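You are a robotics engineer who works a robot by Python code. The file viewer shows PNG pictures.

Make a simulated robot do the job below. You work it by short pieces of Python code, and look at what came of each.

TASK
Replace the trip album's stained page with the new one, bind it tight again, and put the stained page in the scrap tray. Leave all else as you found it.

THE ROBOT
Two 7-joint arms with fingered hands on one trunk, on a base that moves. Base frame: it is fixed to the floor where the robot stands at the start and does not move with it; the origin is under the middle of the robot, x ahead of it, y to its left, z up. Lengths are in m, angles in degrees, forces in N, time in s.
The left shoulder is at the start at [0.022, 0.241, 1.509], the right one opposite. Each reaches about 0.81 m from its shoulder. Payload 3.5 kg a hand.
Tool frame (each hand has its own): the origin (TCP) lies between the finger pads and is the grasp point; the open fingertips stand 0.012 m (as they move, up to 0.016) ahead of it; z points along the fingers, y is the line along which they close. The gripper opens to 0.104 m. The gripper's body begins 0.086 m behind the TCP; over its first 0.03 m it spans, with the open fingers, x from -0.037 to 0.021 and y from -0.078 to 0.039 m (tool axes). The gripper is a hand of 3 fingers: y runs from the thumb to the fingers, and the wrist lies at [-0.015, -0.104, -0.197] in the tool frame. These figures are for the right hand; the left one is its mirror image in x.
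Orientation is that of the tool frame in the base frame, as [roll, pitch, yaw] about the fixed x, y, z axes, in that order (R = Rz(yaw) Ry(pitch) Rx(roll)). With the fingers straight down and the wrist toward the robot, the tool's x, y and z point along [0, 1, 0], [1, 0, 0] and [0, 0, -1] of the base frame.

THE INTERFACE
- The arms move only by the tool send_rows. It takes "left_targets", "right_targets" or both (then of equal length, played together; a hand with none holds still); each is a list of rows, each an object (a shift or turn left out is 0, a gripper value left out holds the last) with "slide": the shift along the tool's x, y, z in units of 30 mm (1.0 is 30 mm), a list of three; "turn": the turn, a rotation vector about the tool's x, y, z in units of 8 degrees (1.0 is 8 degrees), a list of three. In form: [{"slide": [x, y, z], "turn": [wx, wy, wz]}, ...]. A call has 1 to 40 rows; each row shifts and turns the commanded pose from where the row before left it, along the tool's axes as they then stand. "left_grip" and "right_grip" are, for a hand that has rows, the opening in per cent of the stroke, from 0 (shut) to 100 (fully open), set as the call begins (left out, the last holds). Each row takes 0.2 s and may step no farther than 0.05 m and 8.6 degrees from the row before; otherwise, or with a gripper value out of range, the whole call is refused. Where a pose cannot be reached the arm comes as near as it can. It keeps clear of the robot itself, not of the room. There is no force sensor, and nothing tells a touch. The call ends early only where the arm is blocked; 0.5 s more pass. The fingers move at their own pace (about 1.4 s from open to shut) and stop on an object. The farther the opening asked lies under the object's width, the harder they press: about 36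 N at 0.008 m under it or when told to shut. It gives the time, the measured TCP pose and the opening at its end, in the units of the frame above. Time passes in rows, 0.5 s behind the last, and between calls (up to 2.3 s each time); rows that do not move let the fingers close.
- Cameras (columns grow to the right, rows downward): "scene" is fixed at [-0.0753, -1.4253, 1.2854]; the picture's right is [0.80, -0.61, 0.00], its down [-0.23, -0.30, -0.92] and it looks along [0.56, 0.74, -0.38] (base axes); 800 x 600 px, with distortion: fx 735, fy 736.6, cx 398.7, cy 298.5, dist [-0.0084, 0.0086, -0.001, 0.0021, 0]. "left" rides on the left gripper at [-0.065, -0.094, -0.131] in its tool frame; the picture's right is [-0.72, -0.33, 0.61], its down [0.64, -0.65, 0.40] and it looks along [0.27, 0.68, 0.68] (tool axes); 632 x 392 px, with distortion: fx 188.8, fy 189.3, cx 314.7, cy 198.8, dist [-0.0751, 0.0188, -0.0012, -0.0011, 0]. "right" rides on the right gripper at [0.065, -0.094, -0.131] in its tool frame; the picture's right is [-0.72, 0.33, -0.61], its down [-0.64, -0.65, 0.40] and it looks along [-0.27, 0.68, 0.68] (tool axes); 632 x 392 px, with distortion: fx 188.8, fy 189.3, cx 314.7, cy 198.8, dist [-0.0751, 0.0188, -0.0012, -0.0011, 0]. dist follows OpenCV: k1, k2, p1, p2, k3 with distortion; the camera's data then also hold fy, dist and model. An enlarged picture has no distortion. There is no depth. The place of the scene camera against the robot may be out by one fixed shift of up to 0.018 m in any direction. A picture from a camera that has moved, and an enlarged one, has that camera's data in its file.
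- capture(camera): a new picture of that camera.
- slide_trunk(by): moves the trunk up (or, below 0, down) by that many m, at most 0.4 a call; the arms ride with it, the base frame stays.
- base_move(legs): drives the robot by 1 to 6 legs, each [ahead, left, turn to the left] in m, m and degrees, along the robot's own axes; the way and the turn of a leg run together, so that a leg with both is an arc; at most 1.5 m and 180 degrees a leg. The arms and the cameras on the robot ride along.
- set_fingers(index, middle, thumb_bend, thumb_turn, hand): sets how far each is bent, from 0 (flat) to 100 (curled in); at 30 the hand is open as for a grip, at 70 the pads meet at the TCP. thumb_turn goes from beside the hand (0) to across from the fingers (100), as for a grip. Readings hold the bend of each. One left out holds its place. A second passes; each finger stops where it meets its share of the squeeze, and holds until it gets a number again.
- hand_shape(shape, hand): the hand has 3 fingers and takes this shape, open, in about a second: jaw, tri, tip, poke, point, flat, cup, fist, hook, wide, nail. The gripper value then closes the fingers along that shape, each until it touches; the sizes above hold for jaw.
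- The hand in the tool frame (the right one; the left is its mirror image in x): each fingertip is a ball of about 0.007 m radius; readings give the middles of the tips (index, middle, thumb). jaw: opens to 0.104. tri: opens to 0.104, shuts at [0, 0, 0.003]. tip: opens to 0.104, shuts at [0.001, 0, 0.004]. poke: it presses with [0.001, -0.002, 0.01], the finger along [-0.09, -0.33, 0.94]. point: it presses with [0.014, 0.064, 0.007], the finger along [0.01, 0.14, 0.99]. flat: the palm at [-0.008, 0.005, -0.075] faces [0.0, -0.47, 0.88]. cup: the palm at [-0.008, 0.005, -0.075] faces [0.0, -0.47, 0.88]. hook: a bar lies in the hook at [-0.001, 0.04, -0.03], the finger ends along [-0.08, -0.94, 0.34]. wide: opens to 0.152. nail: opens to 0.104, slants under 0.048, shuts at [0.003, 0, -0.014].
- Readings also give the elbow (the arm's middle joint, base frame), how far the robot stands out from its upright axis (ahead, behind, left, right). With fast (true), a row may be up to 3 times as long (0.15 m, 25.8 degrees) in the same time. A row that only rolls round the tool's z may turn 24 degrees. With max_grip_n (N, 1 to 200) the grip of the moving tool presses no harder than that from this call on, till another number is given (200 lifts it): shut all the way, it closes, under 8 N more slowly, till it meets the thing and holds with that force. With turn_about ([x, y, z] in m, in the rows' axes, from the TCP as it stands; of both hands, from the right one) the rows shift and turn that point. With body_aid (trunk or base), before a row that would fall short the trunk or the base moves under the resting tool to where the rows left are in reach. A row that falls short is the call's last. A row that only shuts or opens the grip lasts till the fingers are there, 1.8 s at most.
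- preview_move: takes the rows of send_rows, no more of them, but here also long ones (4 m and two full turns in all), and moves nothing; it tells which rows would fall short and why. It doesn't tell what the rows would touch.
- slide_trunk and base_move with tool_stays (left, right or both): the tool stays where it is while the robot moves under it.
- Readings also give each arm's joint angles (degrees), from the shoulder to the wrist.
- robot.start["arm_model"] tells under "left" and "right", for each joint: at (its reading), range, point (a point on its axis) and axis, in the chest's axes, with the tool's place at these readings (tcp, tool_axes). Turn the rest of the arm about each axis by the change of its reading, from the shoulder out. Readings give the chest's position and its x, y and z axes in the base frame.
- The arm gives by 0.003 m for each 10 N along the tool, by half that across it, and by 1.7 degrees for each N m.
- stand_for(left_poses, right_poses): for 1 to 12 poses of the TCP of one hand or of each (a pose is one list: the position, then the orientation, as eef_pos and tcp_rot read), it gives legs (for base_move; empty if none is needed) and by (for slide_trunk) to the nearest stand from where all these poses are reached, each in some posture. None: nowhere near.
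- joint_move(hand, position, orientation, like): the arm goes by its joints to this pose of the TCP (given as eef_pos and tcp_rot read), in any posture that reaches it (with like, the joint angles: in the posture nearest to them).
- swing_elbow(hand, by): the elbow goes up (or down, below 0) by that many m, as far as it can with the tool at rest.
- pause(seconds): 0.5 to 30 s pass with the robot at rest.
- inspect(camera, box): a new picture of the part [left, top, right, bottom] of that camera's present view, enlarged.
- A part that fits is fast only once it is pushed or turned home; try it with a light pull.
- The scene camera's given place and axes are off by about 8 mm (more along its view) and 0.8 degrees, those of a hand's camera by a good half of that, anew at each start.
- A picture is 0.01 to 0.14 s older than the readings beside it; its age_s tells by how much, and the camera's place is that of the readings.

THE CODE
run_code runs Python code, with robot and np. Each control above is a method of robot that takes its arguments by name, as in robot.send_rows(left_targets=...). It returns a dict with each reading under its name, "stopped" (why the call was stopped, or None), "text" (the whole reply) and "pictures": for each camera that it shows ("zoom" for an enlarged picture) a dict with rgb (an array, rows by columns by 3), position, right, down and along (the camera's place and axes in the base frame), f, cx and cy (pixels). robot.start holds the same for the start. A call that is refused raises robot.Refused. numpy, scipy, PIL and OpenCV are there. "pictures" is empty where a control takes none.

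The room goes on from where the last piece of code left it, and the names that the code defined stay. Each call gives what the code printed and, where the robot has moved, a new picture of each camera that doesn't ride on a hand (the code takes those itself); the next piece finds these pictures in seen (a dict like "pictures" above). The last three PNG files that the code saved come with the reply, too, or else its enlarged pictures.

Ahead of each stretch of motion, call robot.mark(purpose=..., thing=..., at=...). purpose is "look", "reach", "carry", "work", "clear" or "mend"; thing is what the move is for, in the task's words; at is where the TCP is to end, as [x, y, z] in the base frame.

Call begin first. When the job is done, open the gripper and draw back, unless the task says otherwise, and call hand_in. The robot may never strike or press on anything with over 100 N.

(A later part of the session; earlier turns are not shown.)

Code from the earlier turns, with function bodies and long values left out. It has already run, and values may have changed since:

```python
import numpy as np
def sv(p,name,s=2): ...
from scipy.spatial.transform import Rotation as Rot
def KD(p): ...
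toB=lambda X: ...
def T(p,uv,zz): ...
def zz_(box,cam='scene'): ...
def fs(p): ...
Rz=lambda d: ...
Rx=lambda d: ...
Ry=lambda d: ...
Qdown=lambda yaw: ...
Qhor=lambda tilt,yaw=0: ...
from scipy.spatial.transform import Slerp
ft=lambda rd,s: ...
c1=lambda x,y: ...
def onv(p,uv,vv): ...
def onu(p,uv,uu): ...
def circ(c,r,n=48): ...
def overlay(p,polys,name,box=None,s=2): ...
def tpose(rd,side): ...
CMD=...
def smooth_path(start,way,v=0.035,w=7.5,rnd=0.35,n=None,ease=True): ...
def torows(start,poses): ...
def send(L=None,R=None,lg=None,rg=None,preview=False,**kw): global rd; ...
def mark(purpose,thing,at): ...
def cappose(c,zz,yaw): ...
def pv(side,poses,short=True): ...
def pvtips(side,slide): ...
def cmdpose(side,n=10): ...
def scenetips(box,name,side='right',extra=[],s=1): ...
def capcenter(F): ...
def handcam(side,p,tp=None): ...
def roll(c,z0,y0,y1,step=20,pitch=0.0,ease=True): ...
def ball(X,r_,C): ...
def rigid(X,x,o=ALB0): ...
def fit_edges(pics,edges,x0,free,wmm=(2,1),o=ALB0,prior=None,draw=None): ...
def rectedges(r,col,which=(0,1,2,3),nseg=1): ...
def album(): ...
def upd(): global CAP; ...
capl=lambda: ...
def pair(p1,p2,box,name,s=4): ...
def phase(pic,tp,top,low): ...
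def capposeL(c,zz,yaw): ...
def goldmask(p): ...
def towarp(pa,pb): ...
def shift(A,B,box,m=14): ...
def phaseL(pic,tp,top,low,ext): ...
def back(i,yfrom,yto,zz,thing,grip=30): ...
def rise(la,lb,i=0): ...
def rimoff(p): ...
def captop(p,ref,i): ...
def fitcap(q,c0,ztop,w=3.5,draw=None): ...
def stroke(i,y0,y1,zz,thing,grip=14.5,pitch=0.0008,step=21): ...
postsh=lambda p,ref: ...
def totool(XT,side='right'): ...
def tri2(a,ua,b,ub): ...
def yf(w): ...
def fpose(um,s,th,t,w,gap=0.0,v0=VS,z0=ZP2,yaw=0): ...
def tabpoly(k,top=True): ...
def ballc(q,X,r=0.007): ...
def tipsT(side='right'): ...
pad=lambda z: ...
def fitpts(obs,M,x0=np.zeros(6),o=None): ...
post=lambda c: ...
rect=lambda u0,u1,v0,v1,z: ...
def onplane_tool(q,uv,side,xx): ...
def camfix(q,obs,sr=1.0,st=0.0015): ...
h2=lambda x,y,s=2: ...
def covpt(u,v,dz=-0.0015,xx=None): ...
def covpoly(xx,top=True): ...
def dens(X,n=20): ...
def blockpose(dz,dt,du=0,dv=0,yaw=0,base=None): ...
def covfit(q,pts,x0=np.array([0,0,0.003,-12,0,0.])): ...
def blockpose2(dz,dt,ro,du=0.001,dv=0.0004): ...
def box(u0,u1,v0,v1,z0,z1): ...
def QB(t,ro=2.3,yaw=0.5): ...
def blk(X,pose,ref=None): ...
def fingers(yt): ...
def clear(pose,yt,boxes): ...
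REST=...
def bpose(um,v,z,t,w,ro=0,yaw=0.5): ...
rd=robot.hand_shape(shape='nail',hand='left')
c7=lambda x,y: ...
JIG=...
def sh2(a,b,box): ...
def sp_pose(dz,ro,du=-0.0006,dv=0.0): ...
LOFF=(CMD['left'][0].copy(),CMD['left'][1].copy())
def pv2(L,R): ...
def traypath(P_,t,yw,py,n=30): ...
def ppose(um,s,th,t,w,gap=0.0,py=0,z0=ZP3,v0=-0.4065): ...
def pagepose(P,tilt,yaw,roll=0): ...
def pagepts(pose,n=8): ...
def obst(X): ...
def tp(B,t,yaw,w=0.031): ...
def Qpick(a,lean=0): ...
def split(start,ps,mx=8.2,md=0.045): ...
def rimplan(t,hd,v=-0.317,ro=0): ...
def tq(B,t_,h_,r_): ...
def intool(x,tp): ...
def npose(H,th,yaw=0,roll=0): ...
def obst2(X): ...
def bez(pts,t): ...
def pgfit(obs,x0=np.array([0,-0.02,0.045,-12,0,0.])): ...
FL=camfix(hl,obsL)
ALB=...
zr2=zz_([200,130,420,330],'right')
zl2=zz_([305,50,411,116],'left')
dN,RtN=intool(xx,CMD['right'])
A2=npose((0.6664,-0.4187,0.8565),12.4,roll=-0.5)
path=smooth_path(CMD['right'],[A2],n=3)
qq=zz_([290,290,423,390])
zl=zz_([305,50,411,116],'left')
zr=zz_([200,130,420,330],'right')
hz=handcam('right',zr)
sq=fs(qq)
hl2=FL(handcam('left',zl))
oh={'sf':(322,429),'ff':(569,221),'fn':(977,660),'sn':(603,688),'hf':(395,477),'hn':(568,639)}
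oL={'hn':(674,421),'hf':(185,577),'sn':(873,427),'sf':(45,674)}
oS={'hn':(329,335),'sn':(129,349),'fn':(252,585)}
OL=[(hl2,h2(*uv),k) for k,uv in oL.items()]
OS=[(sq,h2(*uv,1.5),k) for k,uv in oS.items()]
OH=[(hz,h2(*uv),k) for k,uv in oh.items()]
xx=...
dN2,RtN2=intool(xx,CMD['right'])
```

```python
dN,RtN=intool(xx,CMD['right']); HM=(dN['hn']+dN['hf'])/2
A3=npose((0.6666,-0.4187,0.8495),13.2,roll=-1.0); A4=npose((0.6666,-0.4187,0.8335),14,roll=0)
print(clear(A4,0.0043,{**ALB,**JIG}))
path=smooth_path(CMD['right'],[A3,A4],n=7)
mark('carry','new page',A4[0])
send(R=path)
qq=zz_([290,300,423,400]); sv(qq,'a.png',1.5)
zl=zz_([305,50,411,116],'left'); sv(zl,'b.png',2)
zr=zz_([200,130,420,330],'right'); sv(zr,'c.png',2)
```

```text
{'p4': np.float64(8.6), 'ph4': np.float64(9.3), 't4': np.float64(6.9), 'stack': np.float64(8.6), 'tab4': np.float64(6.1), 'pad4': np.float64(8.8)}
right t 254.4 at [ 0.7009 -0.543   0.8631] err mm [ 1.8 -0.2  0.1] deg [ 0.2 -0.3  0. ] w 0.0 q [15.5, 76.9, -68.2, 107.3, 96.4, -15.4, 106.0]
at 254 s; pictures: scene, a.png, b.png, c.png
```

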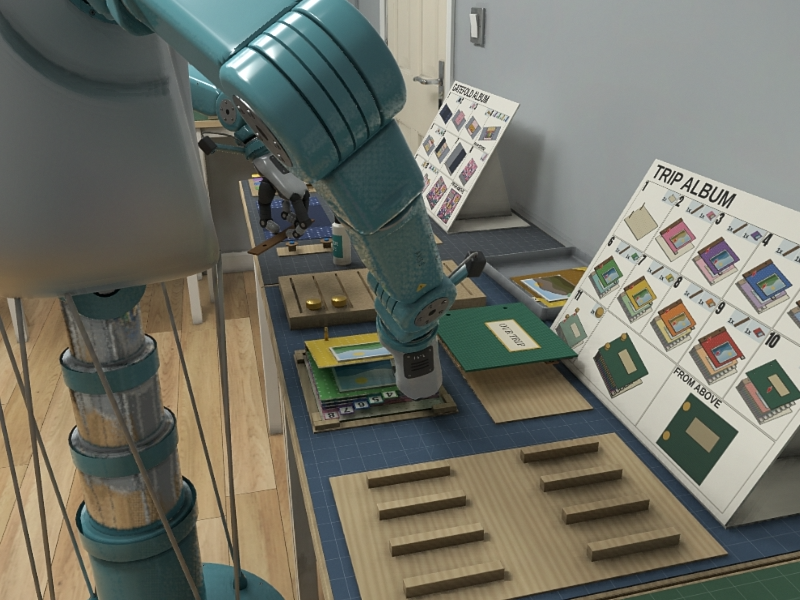

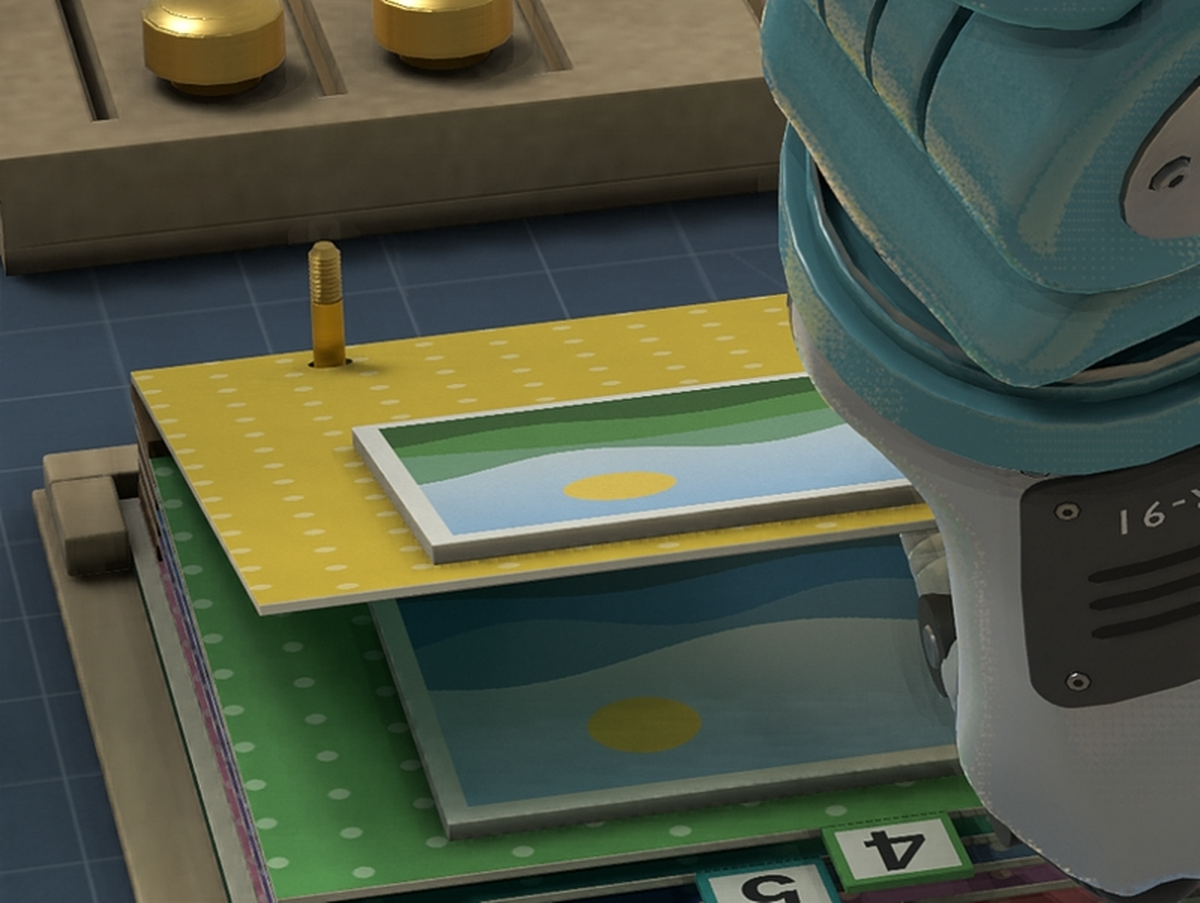

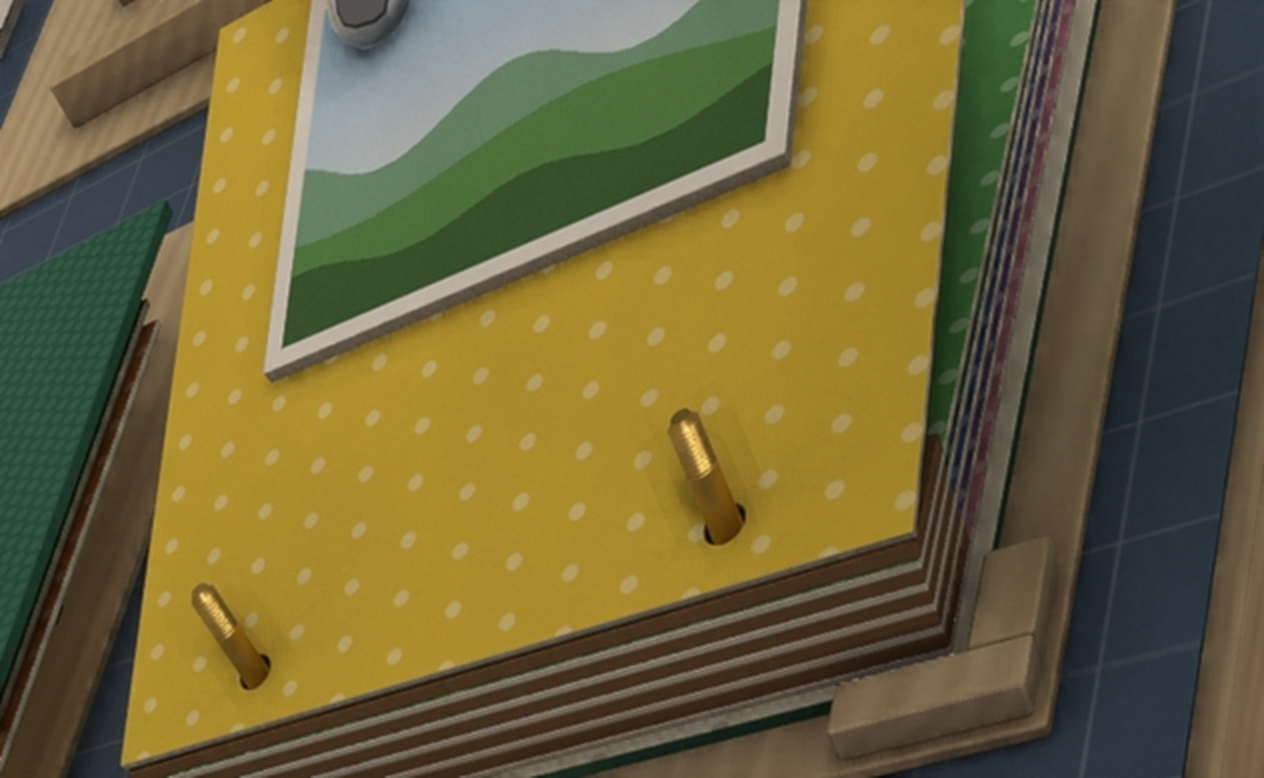

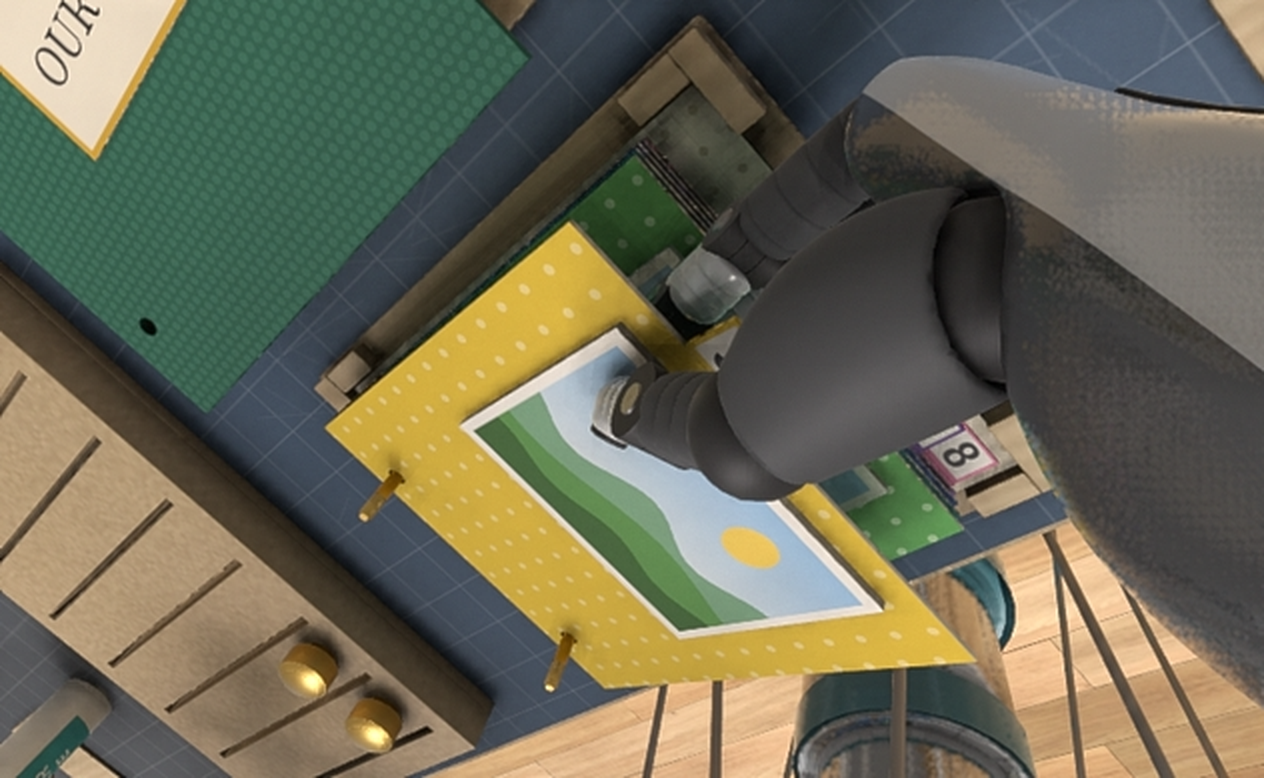

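```python
Pc,Qc=CMD['right']; Bm=Pc+Qc@np.array([-0.011,0.0035,0.004]); print('mid tip',Bm)
W=0.019
ks=[ppose(0.690,0.139,14.3,20,W),ppose(0.693,0.150,11.5,25,W),ppose(0.6945,0.164,6,31,W),ppose(0.6945,0.170,2.0,34,W),ppose(0.6945,0.172,0,35,W,gap=0.002),ppose(0.6945,0.20,0,35,W,gap=0.002)]
k0=(ks[0][0],Slerp([0,1],Rot.from_matrix([Qc,ks[0][1]]))(0.5).as_matrix())
path=[(Pc+Qc@np.array([0,-0.008,0]),Qc)]+[k0]+smooth_path(k0,ks[1:],v=0.007,w=2.5,rnd=0.3)
for p_ in path: print(p_[0].round(4),(p_[0]+p_[1]@np.array([-0.011,yf(W),0.004])).round(4),clear(p_,yf(W),{**ALB,**JIG}))
print(len(path),pv('right',path)); print(JIG)
```

```text
mid tip [ 0.6888 -0.5405  0.8569]
[ 0.698  -0.5404  0.8705] [ 0.6895 -0.542   0.8522] {'p4': np.float64(8.0), 'ph4': np.float64(7.2), 't4': np.float64(8.0), 'stack': np.float64(8.0), 'tab4': np.float64(7.4), 'pad4': np.float64(6.8)}
[ 0.701  -0.541   0.8724] [ 0.6912 -0.5428  0.8548] {'p4': np.float64(11.1), 'ph4': np.float64(10.1), 't4': np.float64(10.7), 'stack': np.float64(11.1), 'tab4': np.float64(10.1), 'pad4': np.float64(9.8)}
[ 0.7014 -0.5425  0.8717] [ 0.6915 -0.5445  0.8543] {'p4': np.float64(11.3), 'ph4': np.float64(10.2), 't4': np.float64(11.0), 'stack': np.float64(11.3), 'tab4': np.float64(10.4), 'pad4': np.float64(9.8)}
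[ 0.7022 -0.5454  0.8705] [ 0.6919 -0.5478  0.8532] {'p4': np.float64(11.5), 'ph4': np.float64(10.9), 't4': np.float64(11.6), 'stack': np.float64(11.5), 'tab4': np.float64(11.0), 'pad4': np.float64(10.3)}
[ 0.7032 -0.5487  0.869 ] [ 0.6925 -0.5516  0.852 ] {'p4': np.float64(11.4), 'stack': np.float64(11.4), 'tab4': np.float64(11.6), 'pad4': np.float64(11.8)}
[ 0.704  -0.5524  0.8666] [ 0.6931 -0.5559  0.8499] {'p4': np.float64(11.1), 't4': np.float64(11.6), 'stack': np.float64(11.1), 'tab4': np.float64(11.1)}
[ 0.7046 -0.5569  0.8625] [ 0.6936 -0.5609  0.846 ] {'p4': np.float64(10.6), 't4': np.float64(9.8), 'stack': np.float64(10.6), 'tab4': np.float64(9.2)}
[ 0.7051 -0.5615  0.858 ] [ 0.6941 -0.5661  0.8417] {'p4': np.float64(9.4), 'ph4': np.float64(11.7), 't4': np.float64(7.6), 'stack': np.float64(9.4), 'tab4': np.float64(6.8), 'pad4': np.float64(10.9)}
[ 0.7055 -0.5657  0.8531] [ 0.6945 -0.5709  0.8369] {'p4': np.float64(7.3), 't4': np.float64(6.6), 'stack': np.float64(7.3), 'tab4': np.float64(5.7), 'pad4': np.float64(11.3)}
[ 0.7055 -0.5686  0.8473] [ 0.6945 -0.5742  0.8313] {'p4': np.float64(5.2), 't4': np.float64(5.1), 'back': np.float64(11.9), 'stack': np.float64(5.2), 'tab4': np.float64(4.1)}
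[ 0.7055 -0.571   0.8413] [ 0.6945 -0.577   0.8254] {'p4': np.float64(5.9), 't4': np.float64(4.4), 'base': np.float64(8.5), 'cb': np.float64(11.5), 'back': np.float64(7.8), 'stack': np.float64(5.9), 'tab4': np.float64(3.4)}
[ 0.7055 -0.5728  0.8354] [ 0.6945 -0.5789  0.8196] {'p4': np.float64(7.8), 't4': np.float64(4.5), 'base': np.float64(3.0), 'cb': np.float64(7.8), 'back': np.float64(3.3), 'stack': np.float64(7.8), 'tab4': np.float64(4.0)}
[ 0.7055 -0.5788  0.8348] [ 0.6945 -0.585   0.819 ] {'t4': np.float64(5.5), 'base': np.float64(2.7), 'cb': np.float64(7.6), 'back': np.float64(4.9), 'tab4': np.float64(5.1)}
[ 0.7055 -0.5853  0.8348] [ 0.6945 -0.5915  0.819 ] {'t4': np.float64(9.1), 'base': np.float64(4.9), 'cb': np.float64(8.2), 'back': np.float64(7.3), 'tab4': np.float64(8.6)}
[ 0.7055 -0.5918  0.8348] [ 0.6945 -0.598   0.819 ] {'base': np.float64(7.1), 'cb': np.float64(8.8), 'back': np.float64(11.5)}
[ 0.7055 -0.5974  0.8348] [ 0.6945 -0.6036  0.819 ] {'base': np.float64(9.1), 'cb': np.float64(9.6)}
[ 0.7055 -0.6003  0.8348] [ 0.6945 -0.6065  0.819 ] {'base': np.float64(10.2), 'cb': np.float64(10.6)}
17 every row is in reach
{'base': (0.576, 0.757, -0.6, -0.393, 0.8, 0.804), 'cb': (0.725, 0.757, -0.6, -0.568, 0.8, 0.811), 'back': (0.589, 0.745, -0.585, -0.403, 0.8, 0.8072), 'stack': (0.588, 0.742, -0.565, -0.406, 0.8, 0.8248), 'tab4': (0.665, 0.684, -0.5815, -0.56, 0.8236, 0.8248), 'tab5': (0.647, 0.666, -0.5815, -0.56, 0.8192, 0.8204), 'pad4': (0.616, 0.715, -0.556, -0.478, 0.82, 0.828), 'blk': (0.772, 0.931, -0.569, -0.385, 0.8365, 0.842), 'blkp': (0.775, 0.928, -0.548, -0.385, 0.828, 0.842)}
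at 254 s; pictures: scene
```

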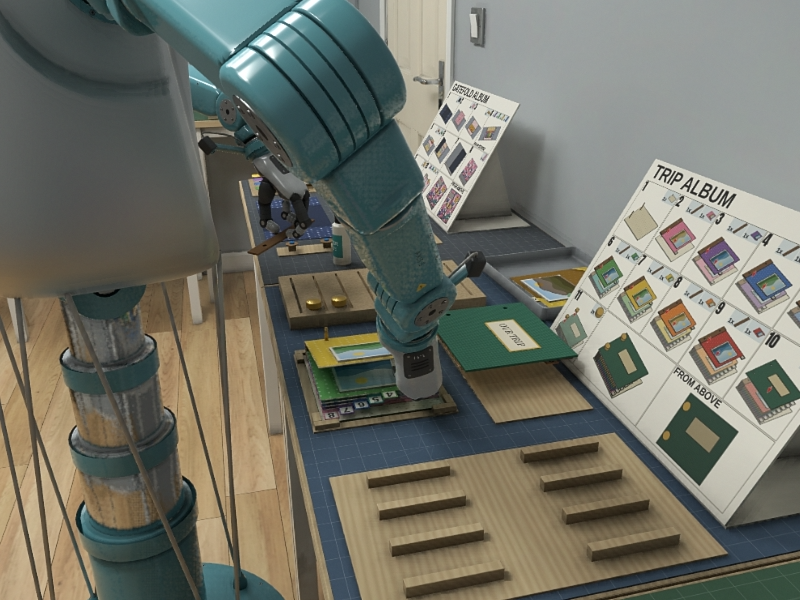

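```python
ks=[ppose(0.690,0.139,14.3,20,W),ppose(0.693,0.150,11.5,25,W),ppose(0.6945,0.164,6,31,W),ppose(0.6945,0.170,2.0,34,W),ppose(0.6945,0.173,0,35,W,gap=0.001),ppose(0.6945,0.20,0,35,W,gap=0.0)]
path=[(Pc+Qc@np.array([0,-0.008,0]),Qc)]+[k0]+smooth_path(k0,ks[1:],v=0.008,w=2.8,rnd=0.3)
mark('clear','new page',path[-1][0])
send(R=path,rg=18)
qq=zz_([270,290,470,440]); sv(qq,'a.png',1.5)
zl=zz_([290,20,430,140],'left'); sv(zl,'b.png',2)
print(REST)
```

```text
right t 257.8 at [ 0.7074 -0.6001  0.8366] err mm [ 1.9  0.2 -0.2] deg [ 0.2 -0.3  0.1] w 0.0196 q [20.2, 78.0, -68.9, 106.7, 73.5, -32.8, 134.3]
{'board': (0.792, 0.922, -0.6335, -0.368, 0.8, 0.803), 'bar': (0.81, 0.905, -0.5, -0.494, 0.8, 0.828), 'table': (0.55, 1.2, -1.2, 0.5, 0.7, 0.8)}
at 258 s; pictures: scene, a.png, b.png
```

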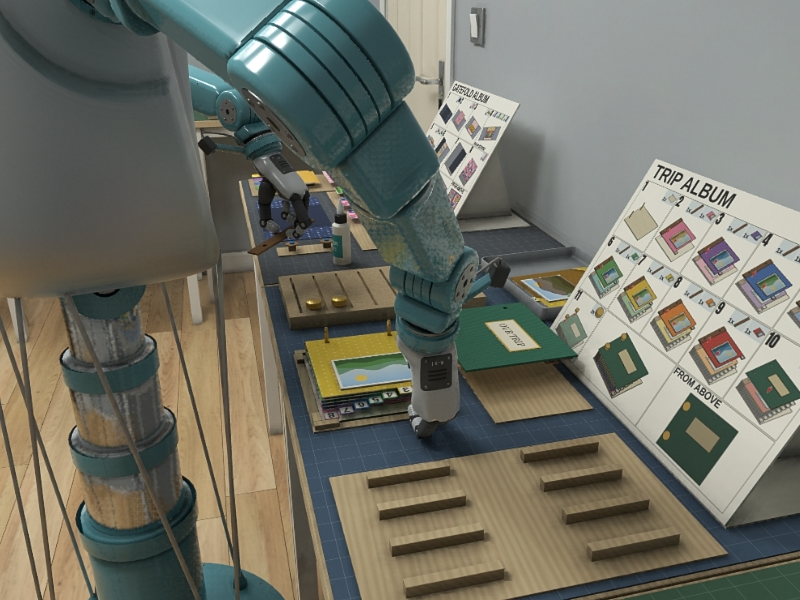

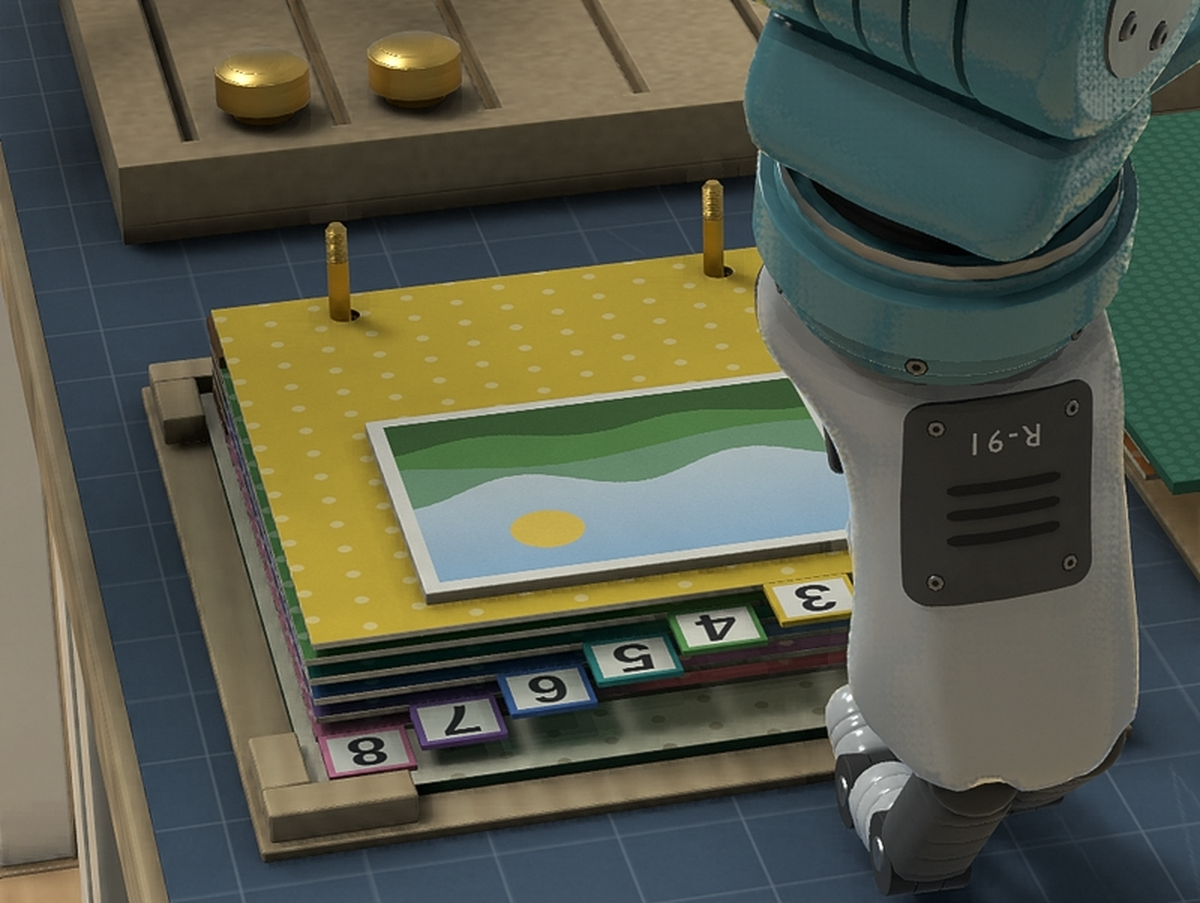

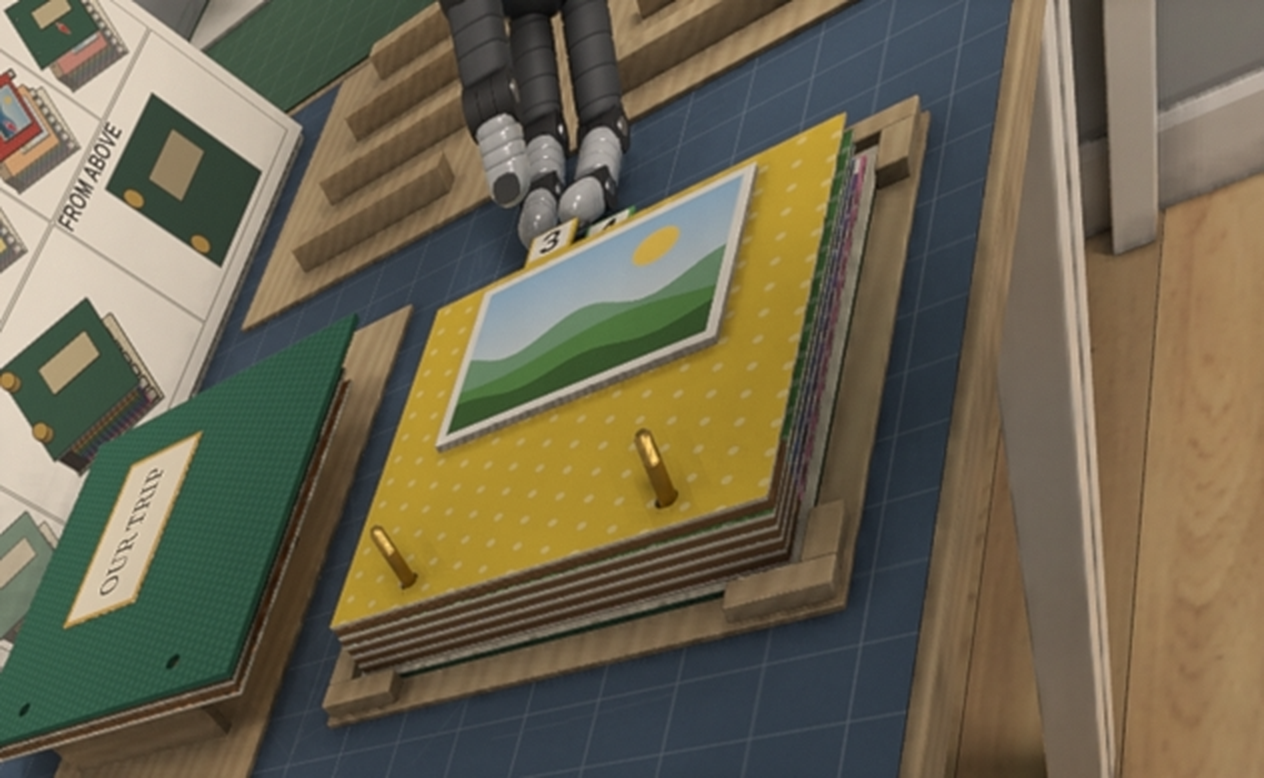

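```python
qq=zz_([230,190,350,280]); sv(qq,'a.png',1.5)
zl=zz_([230,120,470,300],'left'); sv(zl,'b.png',2)
print(LOFF, rd['left_width'], ft(rd,'left'))
```

```text
(array([ 0.6692, -0.4175,  0.8561]), array([[ 0.9981, -0.0054, -0.0617],
       [-0.0008, -0.9972,  0.0745],
       [-0.0619, -0.0744, -0.9953]])) 0.0165 [[-0.0033  0.0151 -0.0141]
 [ 0.0085 -0.0028 -0.0572]
 [-0.0013 -0.0167 -0.0141]]
at 258 s; pictures: a.png, b.png
```

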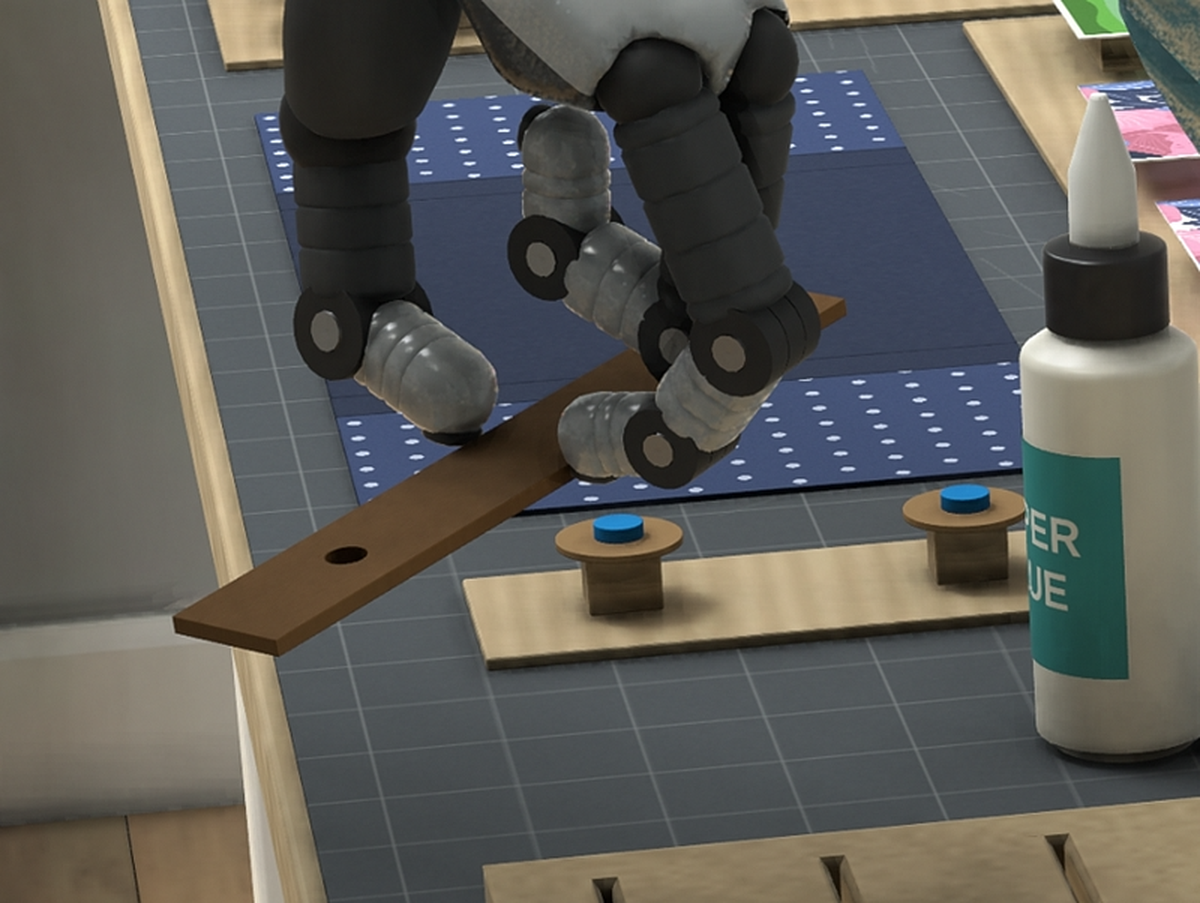

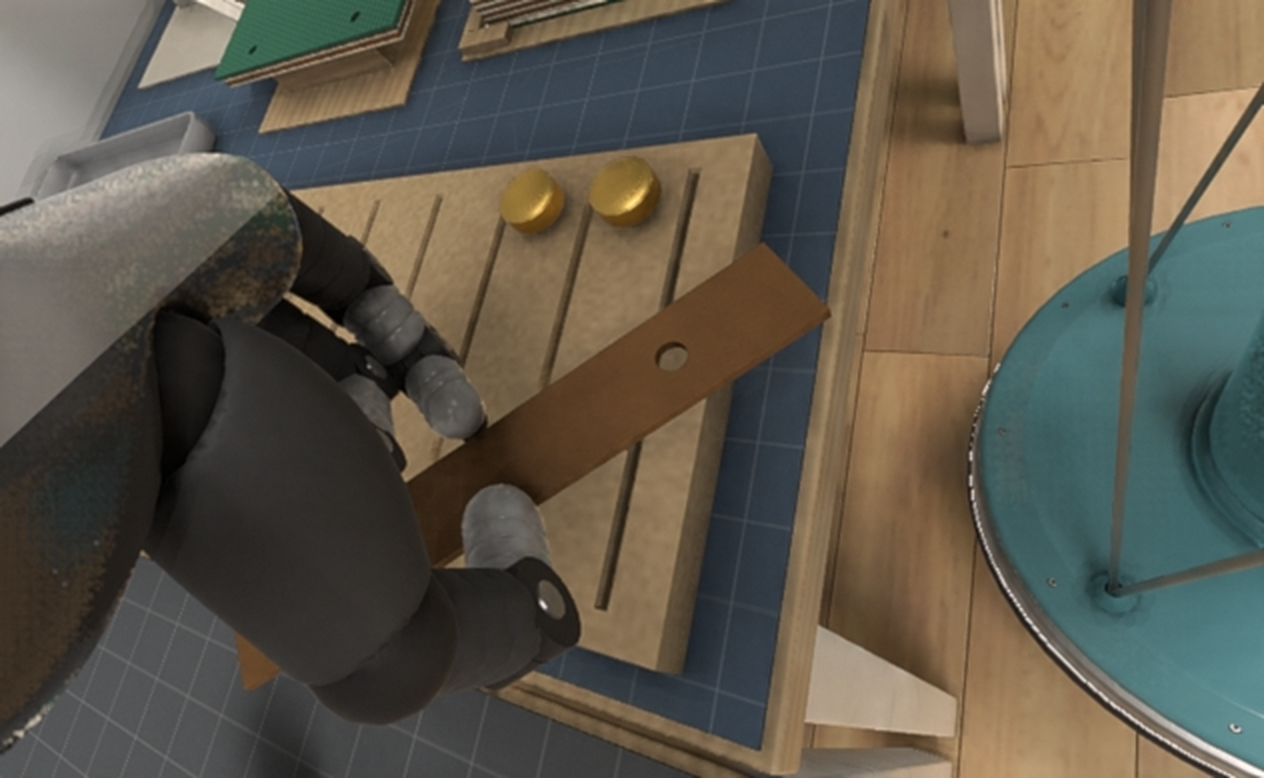

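```python
SPP={'sn':(0.591,-0.4076,0.8323),'fn':(0.591,-0.4296,0.8323),'sf':(0.741,-0.4076,0.8323),'ff':(0.741,-0.4296,0.8323),'hn':(0.621,-0.4186,0.8323),'hf':(0.711,-0.4186,0.8323)}
def spfit(obs,x0):
    x,r=fitpts(obs,SPP,x0)
    e=Rot.from_rotvec(np.radians(x[3:])).as_euler('xyz',degrees=True)
    print('rx %.2f ry %.2f yaw %.2f'%tuple(e),'res',r,[ (k,rigid(np.array([SPP[k]]),x)[0].round(4)) for k in ('hn','hf')]); return x
def spintool(x,tp):
    Rr=Rot.from_rotvec(np.radians(x[3:])).as_matrix()
    return {k:tp[1].T@(rigid(np.array([SPP[k]]),x)[0]-tp[0]) for k in SPP},tp[1].T@Rr
hl=handcam('left',zl); sq=fs(qq)
OL=[(hl,h2(*uv),k) for k,uv in {'fn':(763,243),'sn':(830,310),'hn':(671,355),'sf':(246,688)}.items()]
OS=[(sq,h2(*uv,1.5),k) for k,uv in {'sn':(174,616),'fn':(278,641),'hn':(346,555),'ff':(845,298)}.items()]
x0=np.array([-0.075,0.26,0.075,0,0,45.])
for o_ in (OL,OS,OL+OS):
    xs=spfit(o_,x0); dS,RtS=spintool(xs,CMD['left']); print({k:dS[k].round(4) for k in ('hn','hf')})
```

```text
rx 0.19 ry -6.68 yaw 44.18 res [-0.1 -0.2 -0.2 -0.1  0.3  0.4 -0.1 -0.1] [('hn', array([ 0.5598, -0.1891,  0.9013])), ('hf', array([ 0.6239, -0.1268,  0.9117]))]
{'hn': array([-0.0472,  0.0019,  0.0019]), 'hf': array([ 0.0414,  0.0017, -0.014 ])}
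rx 0.91 ry -6.79 yaw 44.26 res [-0.4 -0.1 -0.4 -0.   1.   0.2 -0.2 -0. ] [('hn', array([ 0.5596, -0.1871,  0.9019])), ('hf', array([ 0.6237, -0.1248,  0.9125]))]
{'hn': array([-0.046 ,  0.0004,  0.0013]), 'hf': array([ 0.0426,  0.0001, -0.0147])}
rx 0.19 ry -6.67 yaw 44.25 res [-0.3 -0.8 -0.2 -0.6 -0.1  0.3 -1.7  1.  -0.7  0.6 -0.8 -0.4  0.8  0.5  0.2  0.5] [('hn', array([ 0.5595, -0.1887,  0.9023])), ('hf', array([ 0.6235, -0.1264,  0.9128]))]
{'hn': array([-0.0472,  0.0014,  0.0009]), 'hf': array([ 0.0414,  0.0011, -0.015 ])}
at 258 s; pictures: none, as the robot has not moved
```

```python
SM=(dS['hn']+dS['hf'])/2
def spose(H,ry=0,yaw=0,rx=0):
    Q=Rz(yaw)@Ry(ry)@Rx(rx)@RtS.T; return np.array(H,float)-Q@SM,Q
S1=spose((0.6664,-0.4187,0.866),-0.5); print(S1[0],Rot.from_matrix(S1[1]@Qdown(-90).T).as_euler('xyz',degrees=True))
Pl,Ql=CMD['left']; sl=Slerp([0,1],Rot.from_matrix([Ql,S1[1]]))
N=15; wt=np.ones(N); wt[0]=wt[-1]=.35; wt[1]=wt[-2]=.75; ts=np.minimum(np.cumsum(wt)/wt.sum(),1)
pl=[(bez([Pl,Pl+[0.02,-0.1,0.0],S1[0]+[-0.01,0.03,0.035],S1[0]],t_),sl(min(1,t_*1.08)).as_matrix()) for t_ in ts]
W=0.025
RG0=bpose(0.850,-0.590,0.8185,29,W)
Pr,Qr=CMD['right']; sr=Slerp([0,1],Rot.from_matrix([Qr,RG0[1]]))
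pr=[(bez([Pr,Pr+[0.0,-0.012,0.022],RG0[0]+[-0.04,-0.025,0.012],RG0[0]],t_),sr(t_).as_matrix()) for t_ in ts]
for a_,b_ in zip(pl,pr): print(a_[0].round(3),np.round(min((a_[0]+a_[1]@dS[k])[2] for k in dS)-0.003,3),b_[0].round(3),clear(b_,yf(W),{**JIG,**REST}))
print(pv2(pl,pr))
```

```text
[ 0.6681 -0.4169  0.8587] [4.325  9.6587 0.5652]
[ 0.594 -0.163  0.9  ] 0.896 [ 0.706 -0.601  0.838] {'cb': np.float64(11.9), 'table': np.float64(7.9)}
[ 0.598 -0.18   0.9  ] 0.896 [ 0.708 -0.603  0.842] {'table': np.float64(10.9)}
[ 0.603 -0.204  0.9  ] 0.897 [ 0.713 -0.605  0.845] {}
[ 0.61  -0.229  0.899] 0.896 [ 0.722 -0.606  0.847] {}
[ 0.616 -0.253  0.898] 0.896 [ 0.733 -0.607  0.849] {}
[ 0.623 -0.277  0.896] 0.895 [ 0.746 -0.607  0.85 ] {}
[ 0.63  -0.301  0.894] 0.893 [ 0.761 -0.606  0.85 ] {}
[ 0.637 -0.323  0.891] 0.891 [ 0.776 -0.605  0.85 ] {}
[ 0.644 -0.344  0.888] 0.889 [ 0.792 -0.604  0.849] {}
[ 0.65  -0.363  0.884] 0.885 [ 0.808 -0.601  0.847] {'board': np.float64(11.8)}
[ 0.656 -0.381  0.879] 0.881 [ 0.823 -0.598  0.845] {'board': np.float64(9.7)}
[ 0.661 -0.395  0.873] 0.876 [ 0.837 -0.594  0.843] {'board': np.float64(7.3), 'table': np.float64(10.3)}
[ 0.665 -0.407  0.867] 0.87 [ 0.849 -0.59   0.84 ] {'board': np.float64(4.6), 'table': np.float64(7.6)}
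[ 0.667 -0.414  0.861] 0.865 [ 0.858 -0.586  0.838] {'board': np.float64(2.5), 'table': np.float64(5.5)}
[ 0.668 -0.417  0.859] 0.862 [ 0.861 -0.584  0.837] {'board': np.float64(1.5), 'table': np.float64(4.5)}
every row is in reach
at 258 s; pictures: scene
```

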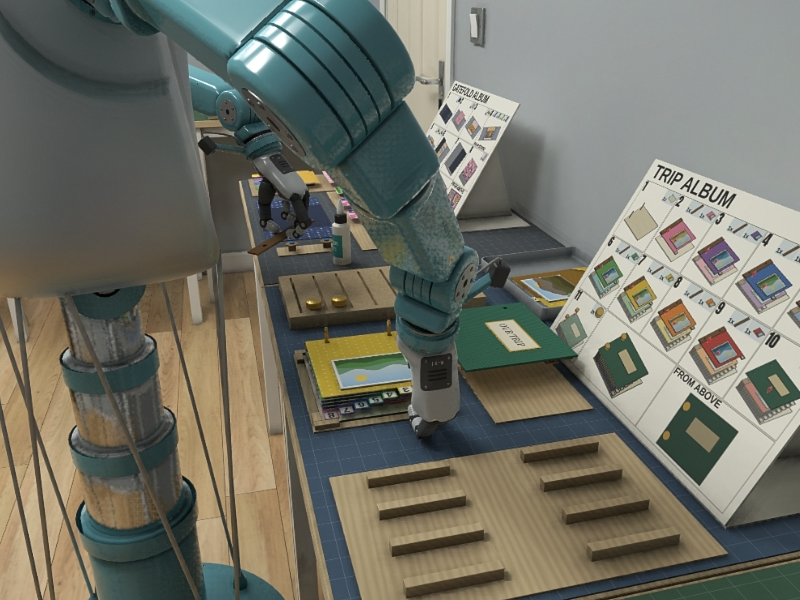

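```python
RG0=bpose(0.850,-0.592,0.8215,30,W); sr=Slerp([0,1],Rot.from_matrix([Qr,RG0[1]]))
pr=[(bez([Pr,Pr+[0.0,-0.012,0.018],RG0[0]+[-0.04,-0.025,0.010],RG0[0]],t_),sr(t_).as_matrix()) for t_ in ts]
mark('carry','spacer',S1[0])
send(L=pl,R=pr,rg=24)
qq=zz_([290,290,423,390]); sv(qq,'a.png',1.5)
zl=zz_([280,160,420,270],'left'); sv(zl,'b.png',2)
rc=robot.capture(camera='right')['pictures']['right']; sv(rc,'c.png',2)
```

```text
left t 261.2 at [ 0.6684 -0.4178  0.8595] err mm [ 0.3 -1.   0.8] deg [-0.  -0.3 -0. ] w 0.0162 q [55.2, -8.8, -88.3, 57.9, 84.7, -58.6, -47.2]
right t 261.2 at [ 0.8621 -0.5849  0.8408] err mm [1.2 0.7 0.4] deg [-0.1 -0.   0.1] w 0.0251 q [37.7, 58.9, -63.6, 69.6, 98.3, -51.8, 102.1]
at 261 s; pictures: scene, a.png, b.png, c.png
```

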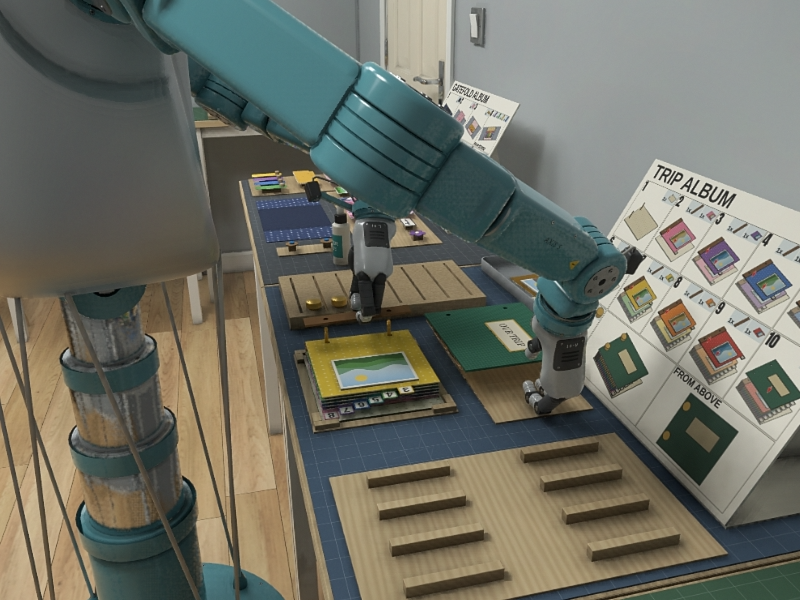

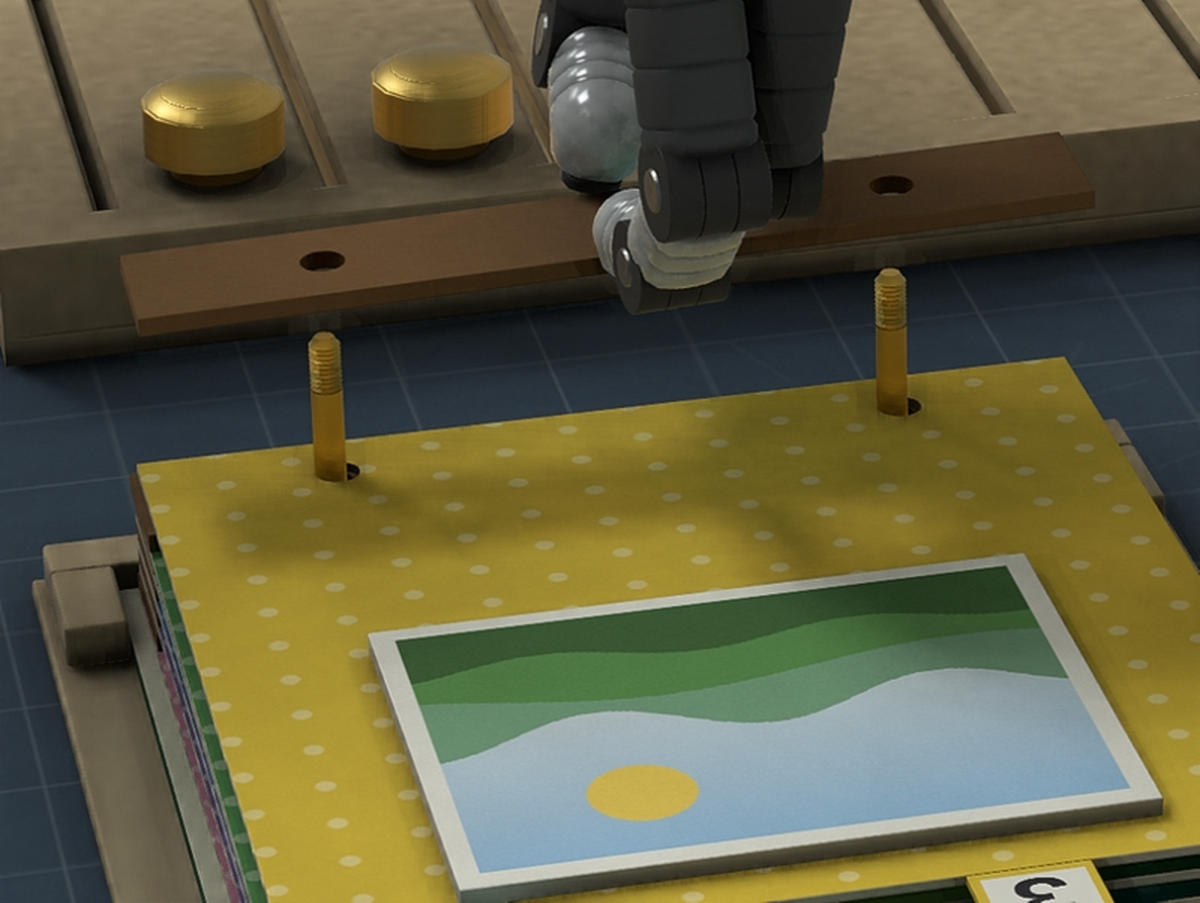

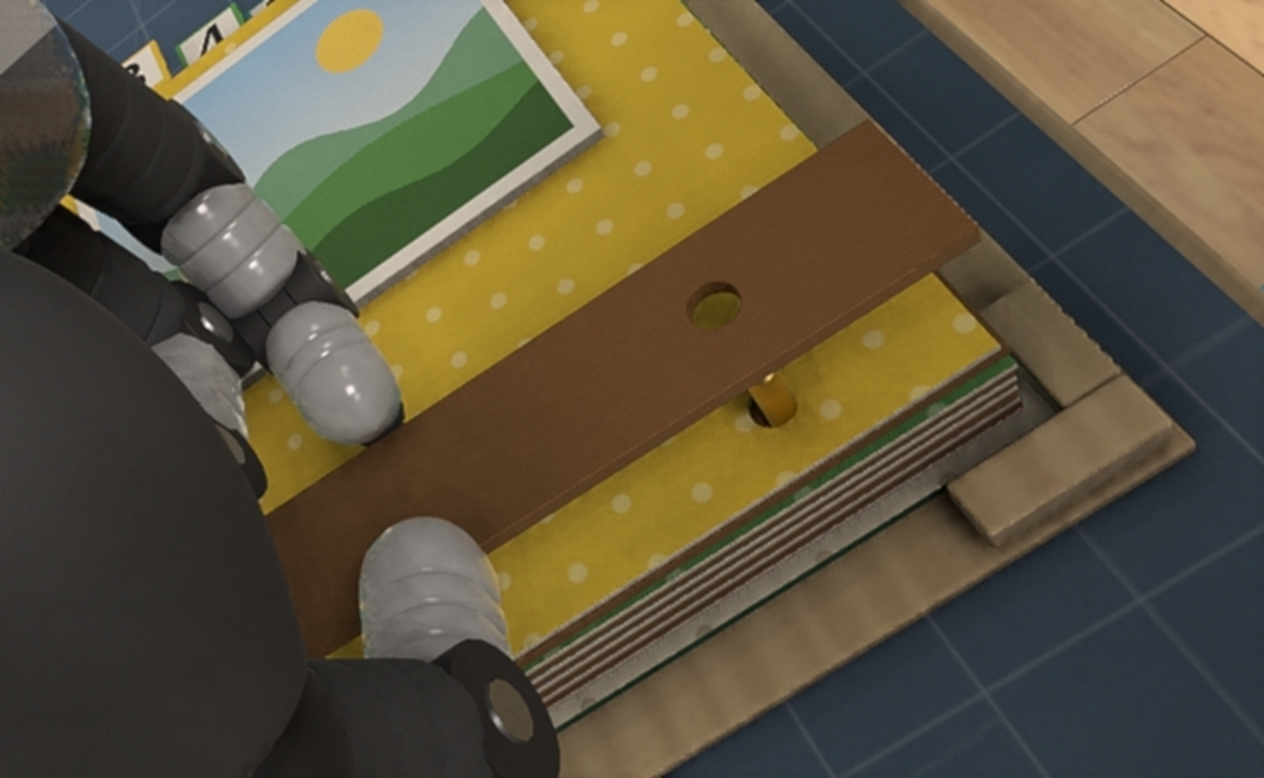

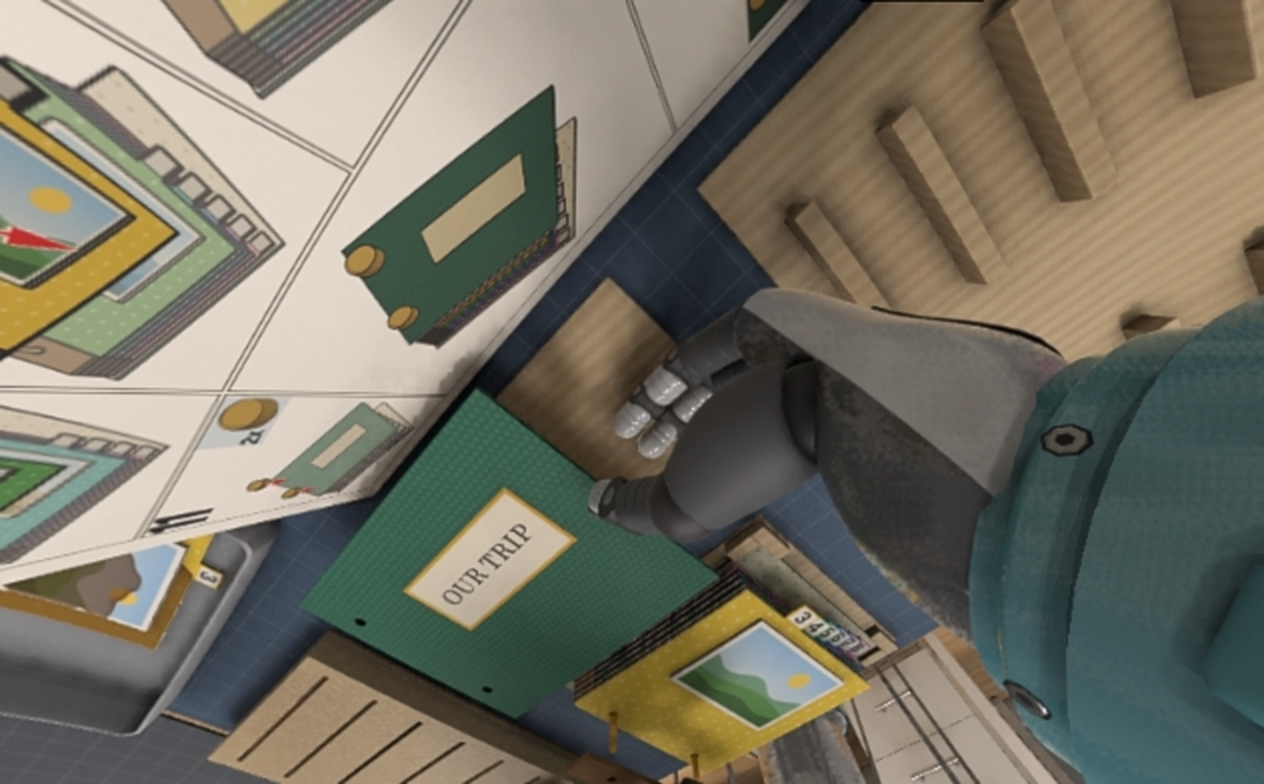

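```python
hl=handcam('left',zl); sq=fs(qq)
OL=[(hl,h2(*uv),k) for k,uv in {'fn':(869,119),'sn':(979,232),'hn':(714,305)}.items()]
OS=[(sq,h2(*uv,1.5),k) for k,uv in {'hn':(322,261),'hf':(891,185),'sn':(120,256),'fn':(139,317),'sf':(1059,133),'ff':(1095,191)}.items()]
x0=np.array([0,0,0.034,0,0,0.])
for o_ in (OS,OL+OS):
    xs=spfit(o_,x0); dS2,RtS2=spintool(xs,CMD['left']); print({k:dS2[k].round(4) for k in ('hn','hf')})
print('post base seen by left',T(hl,h2(777,410),0.8292), 'tips',T(sq,h2(324.5,335.5,1.5),0.853),T(sq,h2(890,271.5,1.5),0.853))
overlay(hl,[toB(p_) for p_ in [np.array([[0.6213+0.0025*np.cos(a_),-0.4186+0.0025*np.sin(a_),0.8292] for a_ in np.linspace(0,6.3,20)])]],'a.png',box=(330,130,450,230),s=8)
```

```text
rx 1.47 ry -1.41 yaw -0.09 res [ 0.8 -0.2  0.4  0.5 -0.2 -0.2 -0.4  0.2 -0.1 -0.  -0.3 -0.4] [('hn', array([ 0.6222, -0.4168,  0.8647])), ('hf', array([ 0.7122, -0.417 ,  0.8669]))]
{'hn': array([-0.0463, -0.0003,  0.0018]), 'hf': array([ 0.0421, -0.0006, -0.0155])}
rx 1.40 ry -1.44 yaw -0.15 res [-0.6 -0.1  0.6 -0.5 -1.   1.3  0.2 -0.1  0.5  0.5 -0.9 -0.1 -1.2  0.3  0.2 -0.  -0.  -0.4] [('hn', array([ 0.6219, -0.4181,  0.8653])), ('hf', array([ 0.7119, -0.4184,  0.8676]))]
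{'hn': array([-0.0467,  0.0009,  0.0011]), 'hf': array([ 0.0417,  0.0007, -0.0162])}
post base seen by left [ 0.6215 -0.4189  0.8292] tips [ 0.6215 -0.4189  0.853 ] [ 0.7113 -0.4187  0.853 ]
at 261 s; pictures: a.png
```

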